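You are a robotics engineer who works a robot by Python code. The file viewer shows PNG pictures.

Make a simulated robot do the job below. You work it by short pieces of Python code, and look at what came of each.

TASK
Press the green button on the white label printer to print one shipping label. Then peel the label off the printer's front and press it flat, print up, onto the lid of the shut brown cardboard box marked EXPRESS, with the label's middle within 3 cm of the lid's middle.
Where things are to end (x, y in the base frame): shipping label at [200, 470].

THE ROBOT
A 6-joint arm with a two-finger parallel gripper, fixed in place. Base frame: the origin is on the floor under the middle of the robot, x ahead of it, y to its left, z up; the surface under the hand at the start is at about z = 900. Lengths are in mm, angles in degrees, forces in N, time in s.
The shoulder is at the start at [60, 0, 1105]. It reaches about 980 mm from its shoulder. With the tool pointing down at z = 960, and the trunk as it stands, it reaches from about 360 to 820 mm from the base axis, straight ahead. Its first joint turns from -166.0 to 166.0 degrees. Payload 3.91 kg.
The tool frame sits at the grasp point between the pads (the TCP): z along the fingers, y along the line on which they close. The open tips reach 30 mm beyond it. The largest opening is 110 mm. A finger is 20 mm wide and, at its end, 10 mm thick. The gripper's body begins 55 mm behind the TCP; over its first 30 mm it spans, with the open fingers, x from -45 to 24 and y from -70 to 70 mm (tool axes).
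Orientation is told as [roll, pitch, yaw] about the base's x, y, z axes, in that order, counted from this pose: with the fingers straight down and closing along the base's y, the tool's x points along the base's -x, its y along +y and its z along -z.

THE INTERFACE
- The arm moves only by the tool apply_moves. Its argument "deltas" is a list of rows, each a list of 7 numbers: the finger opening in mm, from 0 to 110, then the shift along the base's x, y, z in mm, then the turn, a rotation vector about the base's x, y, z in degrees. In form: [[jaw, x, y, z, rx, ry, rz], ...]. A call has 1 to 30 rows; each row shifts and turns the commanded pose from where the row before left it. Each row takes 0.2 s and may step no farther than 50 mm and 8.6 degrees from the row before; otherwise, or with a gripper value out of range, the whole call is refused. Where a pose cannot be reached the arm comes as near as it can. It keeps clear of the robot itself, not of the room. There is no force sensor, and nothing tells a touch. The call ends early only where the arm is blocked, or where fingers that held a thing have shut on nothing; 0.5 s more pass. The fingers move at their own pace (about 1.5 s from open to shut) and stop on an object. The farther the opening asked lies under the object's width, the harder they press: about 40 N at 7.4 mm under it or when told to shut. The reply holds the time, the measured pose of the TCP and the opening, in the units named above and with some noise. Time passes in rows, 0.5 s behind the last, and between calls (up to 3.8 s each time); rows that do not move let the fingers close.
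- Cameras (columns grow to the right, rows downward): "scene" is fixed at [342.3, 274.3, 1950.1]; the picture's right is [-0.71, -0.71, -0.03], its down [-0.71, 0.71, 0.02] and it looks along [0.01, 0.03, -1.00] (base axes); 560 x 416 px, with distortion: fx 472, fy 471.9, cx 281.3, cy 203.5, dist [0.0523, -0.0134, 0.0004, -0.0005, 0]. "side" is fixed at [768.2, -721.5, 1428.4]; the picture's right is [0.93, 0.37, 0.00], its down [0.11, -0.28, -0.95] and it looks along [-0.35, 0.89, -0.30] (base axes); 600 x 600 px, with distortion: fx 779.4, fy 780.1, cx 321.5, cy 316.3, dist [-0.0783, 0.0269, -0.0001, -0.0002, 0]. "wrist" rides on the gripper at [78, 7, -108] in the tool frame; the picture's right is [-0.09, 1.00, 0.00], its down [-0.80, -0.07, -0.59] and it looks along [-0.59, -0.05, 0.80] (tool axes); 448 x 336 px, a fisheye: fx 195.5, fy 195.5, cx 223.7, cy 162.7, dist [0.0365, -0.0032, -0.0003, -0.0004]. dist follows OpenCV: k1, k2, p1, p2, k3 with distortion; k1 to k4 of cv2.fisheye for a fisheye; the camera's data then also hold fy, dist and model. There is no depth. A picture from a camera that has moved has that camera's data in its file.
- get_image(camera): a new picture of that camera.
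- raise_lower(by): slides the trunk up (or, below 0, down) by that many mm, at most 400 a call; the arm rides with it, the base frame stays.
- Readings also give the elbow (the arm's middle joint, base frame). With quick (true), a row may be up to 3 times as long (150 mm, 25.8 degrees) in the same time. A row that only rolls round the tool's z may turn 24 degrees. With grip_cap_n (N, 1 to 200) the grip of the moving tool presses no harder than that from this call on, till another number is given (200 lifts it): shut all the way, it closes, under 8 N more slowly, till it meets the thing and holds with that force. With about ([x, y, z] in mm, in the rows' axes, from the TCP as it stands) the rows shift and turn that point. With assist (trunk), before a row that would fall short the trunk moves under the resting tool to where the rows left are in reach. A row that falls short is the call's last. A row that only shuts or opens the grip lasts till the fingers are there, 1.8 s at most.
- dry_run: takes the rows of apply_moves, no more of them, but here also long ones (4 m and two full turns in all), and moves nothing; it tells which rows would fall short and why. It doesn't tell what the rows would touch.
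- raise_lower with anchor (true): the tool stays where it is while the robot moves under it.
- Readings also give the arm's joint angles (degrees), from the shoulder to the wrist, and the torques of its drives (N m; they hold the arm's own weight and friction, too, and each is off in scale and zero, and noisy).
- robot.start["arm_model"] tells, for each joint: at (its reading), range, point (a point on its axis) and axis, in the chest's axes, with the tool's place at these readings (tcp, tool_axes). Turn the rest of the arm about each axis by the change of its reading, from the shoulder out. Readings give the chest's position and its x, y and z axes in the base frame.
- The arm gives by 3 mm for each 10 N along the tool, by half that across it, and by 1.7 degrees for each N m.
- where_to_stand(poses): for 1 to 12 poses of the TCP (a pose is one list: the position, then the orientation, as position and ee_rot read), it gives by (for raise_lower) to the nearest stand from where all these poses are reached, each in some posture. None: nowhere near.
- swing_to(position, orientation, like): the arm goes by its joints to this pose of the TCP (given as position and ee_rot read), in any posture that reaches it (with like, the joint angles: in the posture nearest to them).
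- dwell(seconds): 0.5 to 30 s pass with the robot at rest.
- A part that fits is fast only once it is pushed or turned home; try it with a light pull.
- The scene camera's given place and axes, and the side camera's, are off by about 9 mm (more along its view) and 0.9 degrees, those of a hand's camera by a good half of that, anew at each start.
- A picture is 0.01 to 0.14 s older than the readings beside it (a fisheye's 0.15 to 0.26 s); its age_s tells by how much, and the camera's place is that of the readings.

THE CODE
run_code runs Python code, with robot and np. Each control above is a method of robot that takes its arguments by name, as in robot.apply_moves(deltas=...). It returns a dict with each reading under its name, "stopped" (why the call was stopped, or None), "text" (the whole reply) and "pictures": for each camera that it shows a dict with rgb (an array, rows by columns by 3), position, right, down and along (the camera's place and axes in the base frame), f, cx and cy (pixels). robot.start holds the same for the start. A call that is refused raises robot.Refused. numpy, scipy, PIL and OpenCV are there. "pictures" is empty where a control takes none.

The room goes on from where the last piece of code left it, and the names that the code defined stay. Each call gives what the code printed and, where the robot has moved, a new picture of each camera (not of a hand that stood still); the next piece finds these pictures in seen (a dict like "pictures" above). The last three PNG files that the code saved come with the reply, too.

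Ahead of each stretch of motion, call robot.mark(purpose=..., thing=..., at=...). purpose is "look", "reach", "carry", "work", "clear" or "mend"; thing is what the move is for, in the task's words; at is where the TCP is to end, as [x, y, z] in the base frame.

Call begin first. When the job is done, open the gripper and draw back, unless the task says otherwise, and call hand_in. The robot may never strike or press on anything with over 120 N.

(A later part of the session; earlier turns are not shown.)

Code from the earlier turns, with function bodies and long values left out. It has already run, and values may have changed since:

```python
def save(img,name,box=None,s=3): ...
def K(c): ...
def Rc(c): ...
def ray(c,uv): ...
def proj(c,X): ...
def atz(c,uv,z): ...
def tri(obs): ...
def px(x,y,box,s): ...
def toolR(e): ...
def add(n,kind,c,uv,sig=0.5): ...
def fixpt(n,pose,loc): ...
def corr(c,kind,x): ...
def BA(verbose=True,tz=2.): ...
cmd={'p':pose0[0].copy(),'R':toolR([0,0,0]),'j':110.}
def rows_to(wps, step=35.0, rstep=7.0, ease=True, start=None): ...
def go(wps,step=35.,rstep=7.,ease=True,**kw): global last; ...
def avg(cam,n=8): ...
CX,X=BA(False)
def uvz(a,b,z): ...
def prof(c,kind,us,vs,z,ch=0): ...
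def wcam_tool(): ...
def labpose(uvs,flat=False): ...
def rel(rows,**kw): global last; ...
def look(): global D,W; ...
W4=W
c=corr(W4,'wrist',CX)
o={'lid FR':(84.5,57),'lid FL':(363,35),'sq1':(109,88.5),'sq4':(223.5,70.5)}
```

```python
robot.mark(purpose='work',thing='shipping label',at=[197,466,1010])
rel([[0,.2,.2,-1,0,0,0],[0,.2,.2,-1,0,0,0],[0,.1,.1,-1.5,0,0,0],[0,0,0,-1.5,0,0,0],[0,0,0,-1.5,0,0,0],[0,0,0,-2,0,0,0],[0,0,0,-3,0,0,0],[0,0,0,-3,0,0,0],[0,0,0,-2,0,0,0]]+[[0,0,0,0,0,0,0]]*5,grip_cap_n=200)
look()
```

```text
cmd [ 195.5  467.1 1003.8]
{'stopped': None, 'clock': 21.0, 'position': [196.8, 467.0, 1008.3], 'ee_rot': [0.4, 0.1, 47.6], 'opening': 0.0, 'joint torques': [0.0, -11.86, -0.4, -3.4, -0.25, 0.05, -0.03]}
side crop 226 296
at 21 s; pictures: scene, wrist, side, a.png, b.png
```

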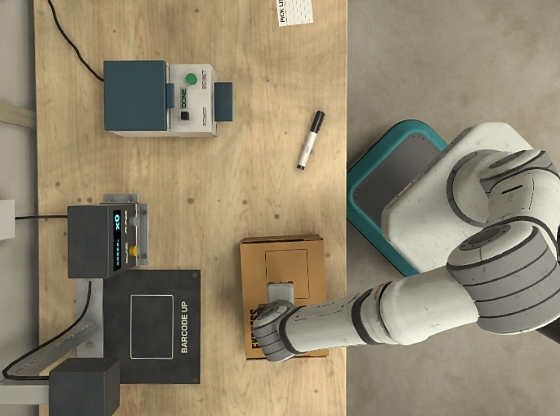

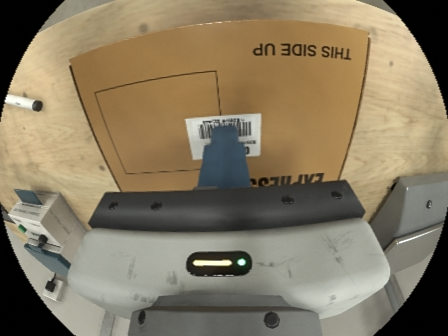

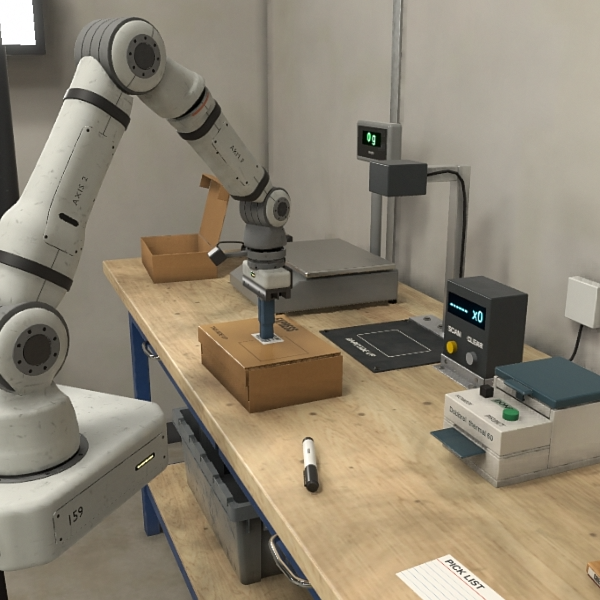

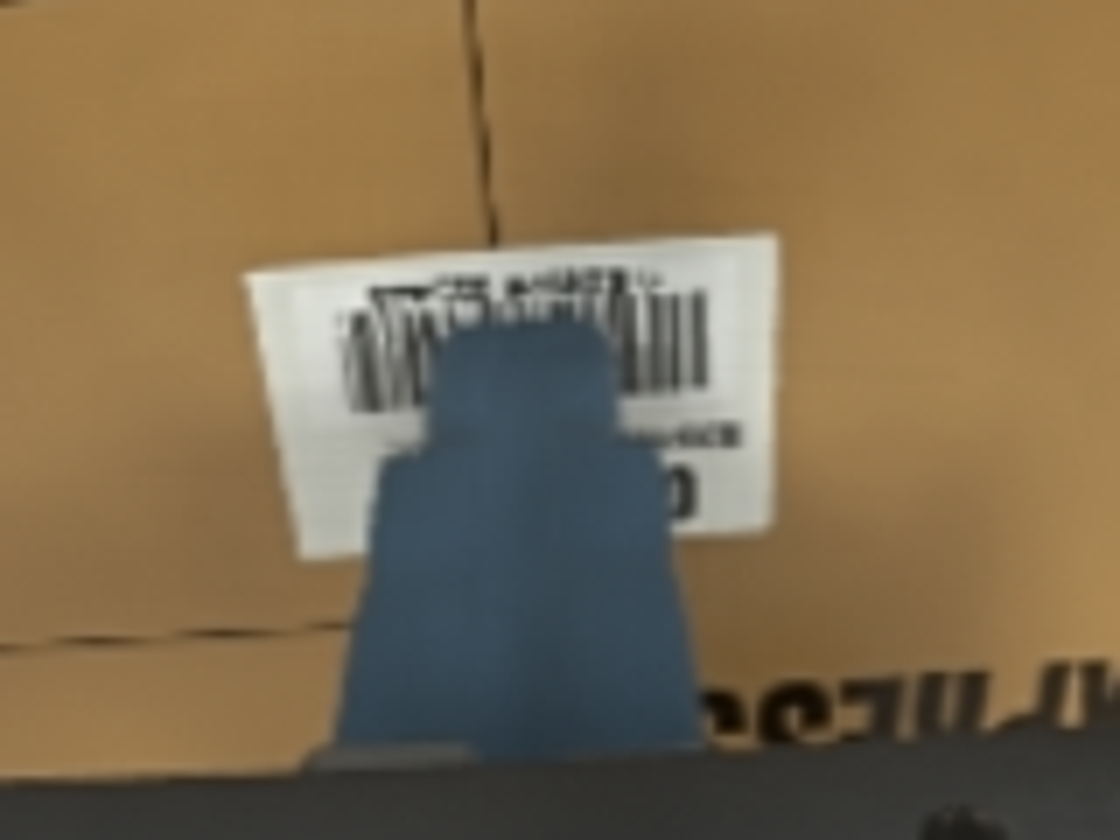

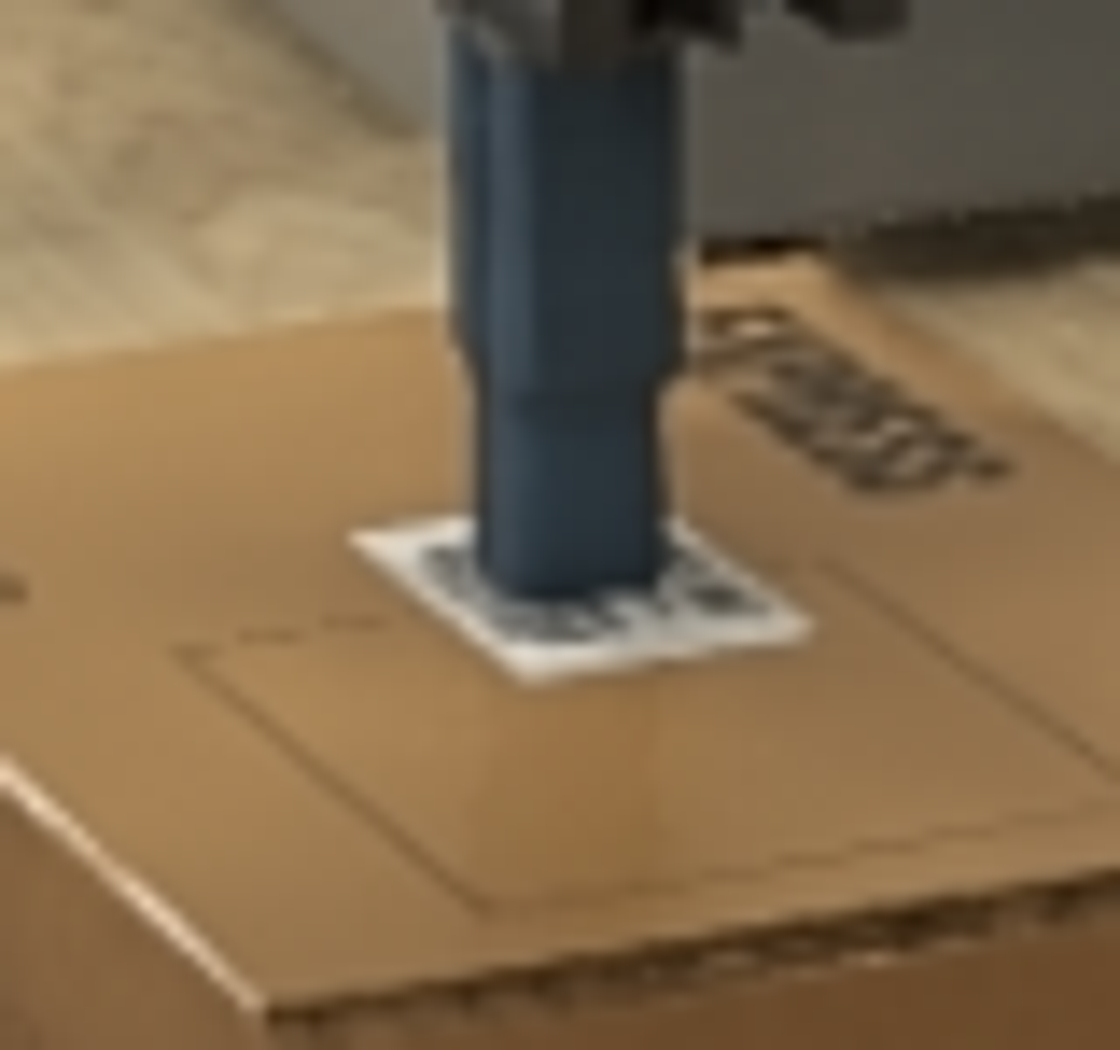

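```python
robot.mark(purpose='work',thing='shipping label',at=[197,467,1008])
rel([[0,0,0,6,0,0,0],[0,0,0,5,0,0,0],[32,.3,-.3,1,0,0,0],[32,0,0,0,0,0,0],[32,0,0,-2,0,0,0],[32,0,0,-4,0,0,0],[32,0,0,-4,0,0,0],[32,0,0,-4,0,0,0]]+[[32,0,0,0,0,0,0]]*5)
look()
```

```text
cmd [ 195.8  466.8 1001.8]
{'stopped': None, 'clock': 23.7, 'position': [198.1, 466.2, 1009.0], 'ee_rot': [0.3, 0.0, 47.6], 'opening': 31.7, 'joint torques': [-1.05, -9.71, -0.14, -2.75, 0.02, -0.25, -0.01]}
side crop 226 296
at 24 s; pictures: scene, wrist, side, a.png, b.png
```

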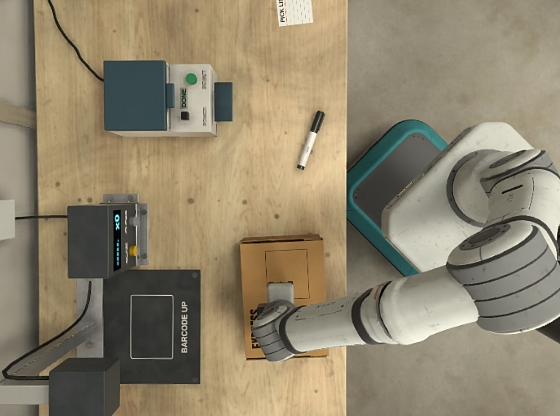

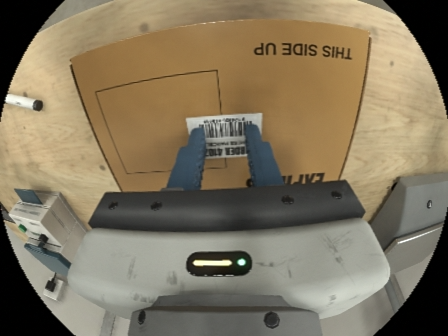

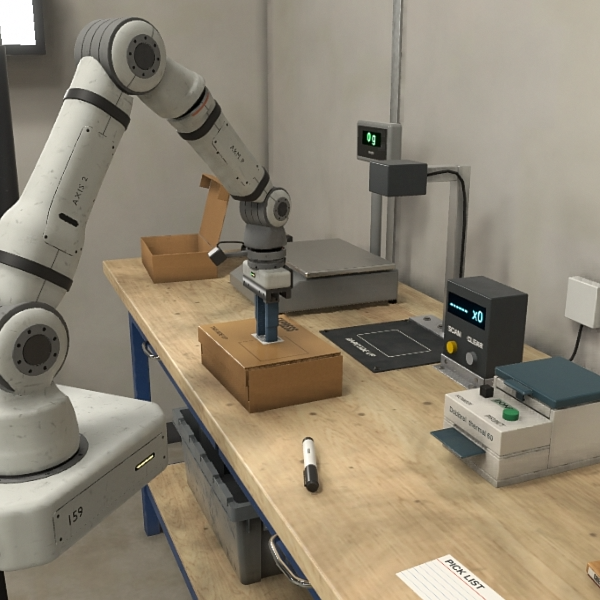

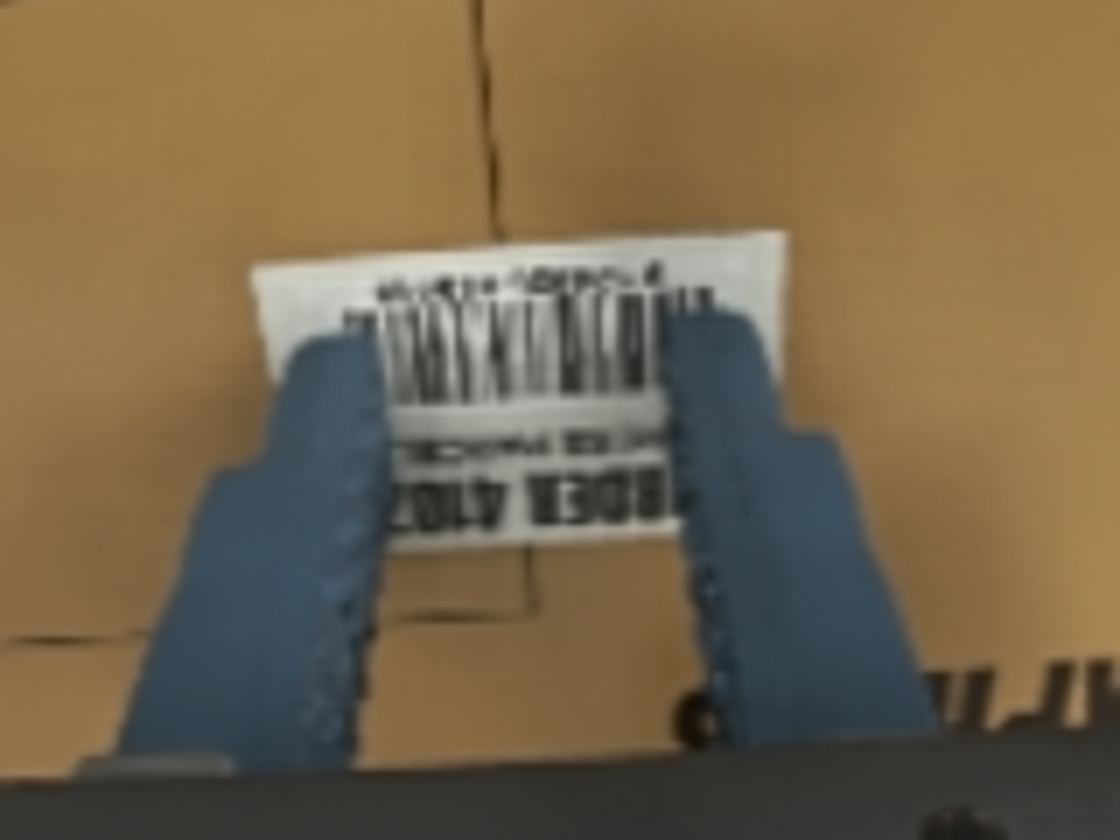

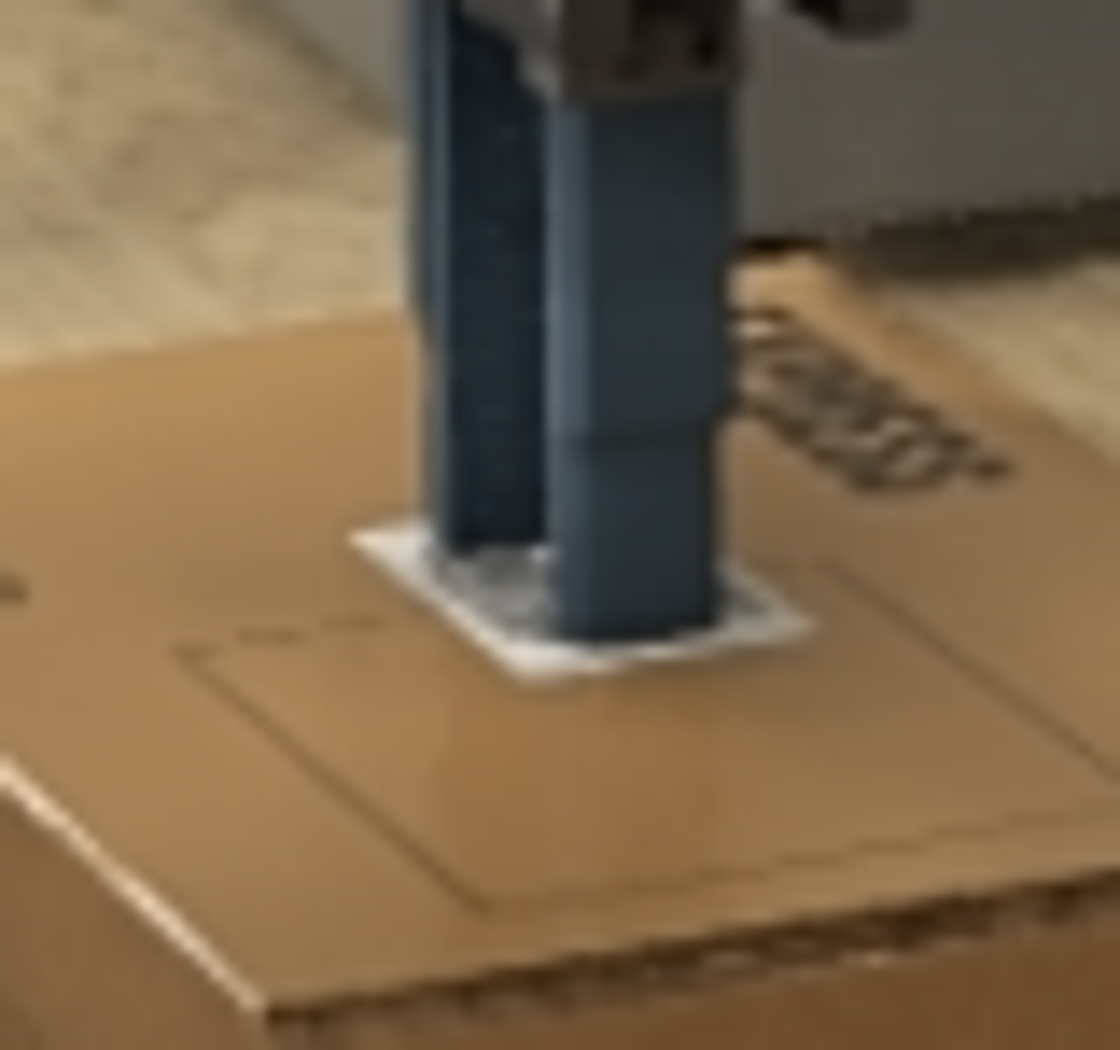

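```python
robot.mark(purpose='clear',thing='shipping label',at=[350,320,1160])
p=cmd['p'].copy()
go([(p+[0,0,30],cmd['R'],32),(p+[15,-12,75],cmd['R'],110),([350,320,1160],cmd['R'],110)],step=30)
S5=avg('scene');D5=avg('side')
save(S5['rgb'],'a.png',(220,220,350,370),7)
save(D5['rgb'],'b.png',(180,300,360,420),6)
```

```text
cmd [ 350.  320. 1160.] 11 rows
clock: 26.4
position: [351.9, 319.3, 1160.0]
ee_rot: [0.4, 0.0, 47.7]
opening: 109.7
joint angles: [-47.5, 6.8, 0.0, 109.9, 0.4, 63.3, -0.5]
joint torques: [-1.65, -12.65, -0.04, -8.69, -0.07, 0.0, 0.01]
elbow: [117.8, 62.3, 1499.7]
joints allow a turn about the tool's z of: [170.0, -170.0]
trunk travel left (down, up): [-530.0, 80.0]
chest position: [0.6, 1.1, 1105.1]
chest axes: [[1.0, 0.0, -0.0002], [0.0, 1.0, -0.0002], [0.0002, 0.0002, 1.0]]
at 26 s; pictures: scene, wrist, side, a.png, b.png
```

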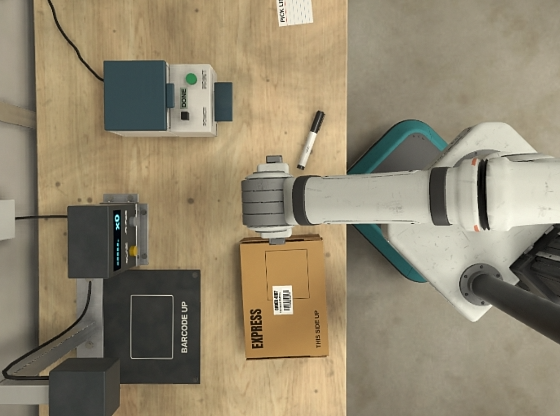

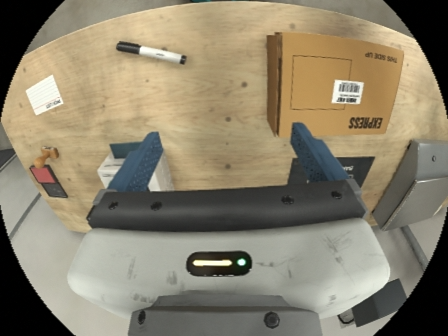

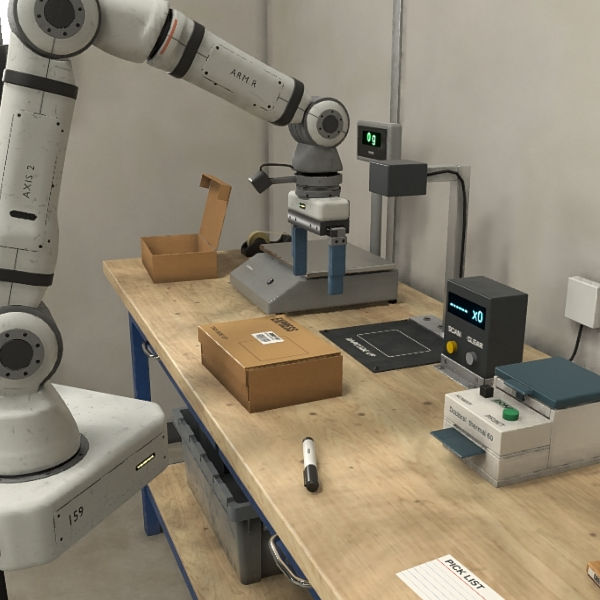

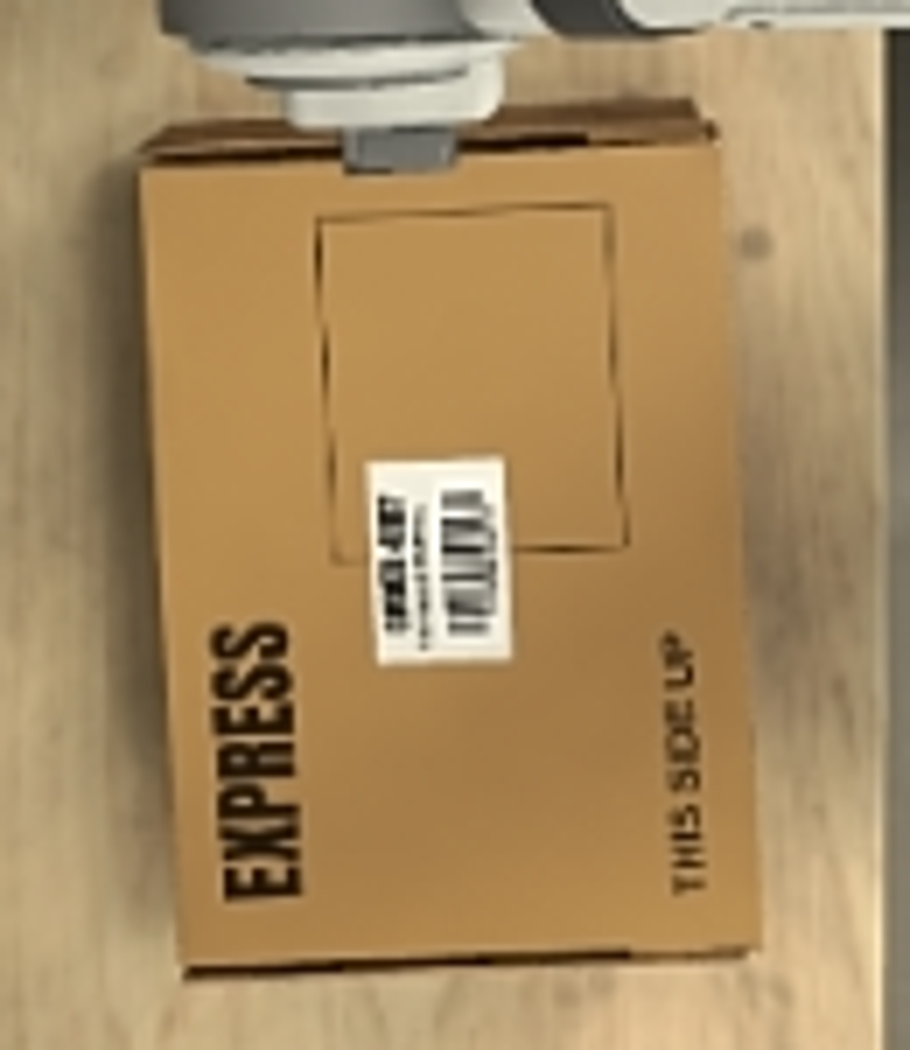

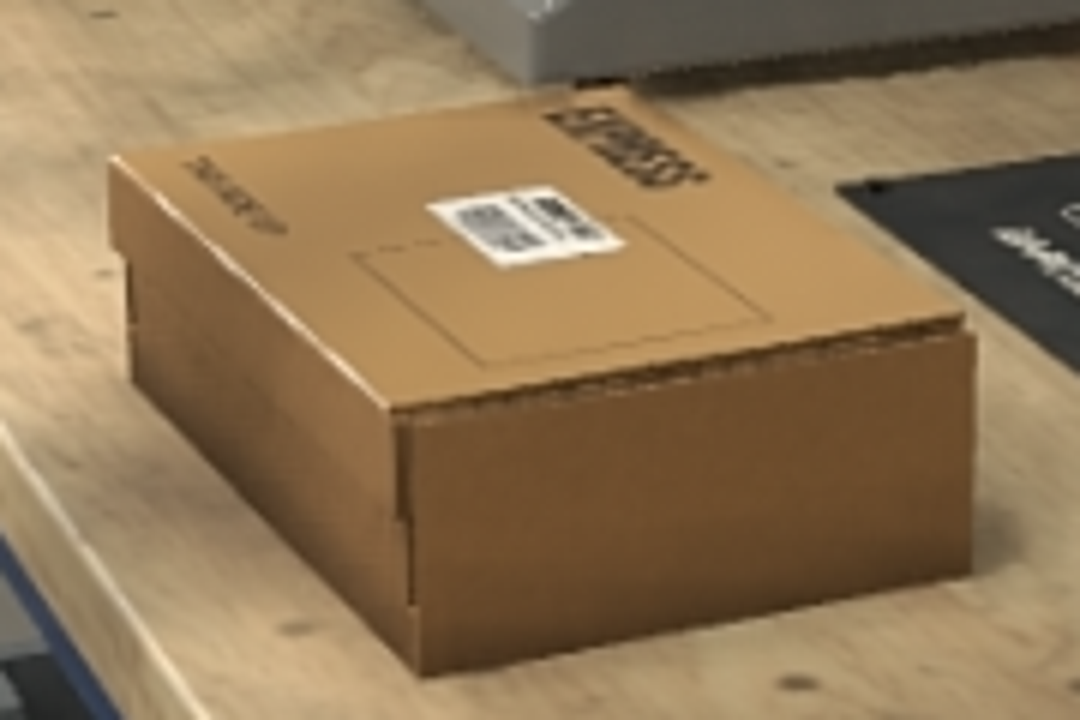

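Request:
hand_in()

```text
Handed in.
```

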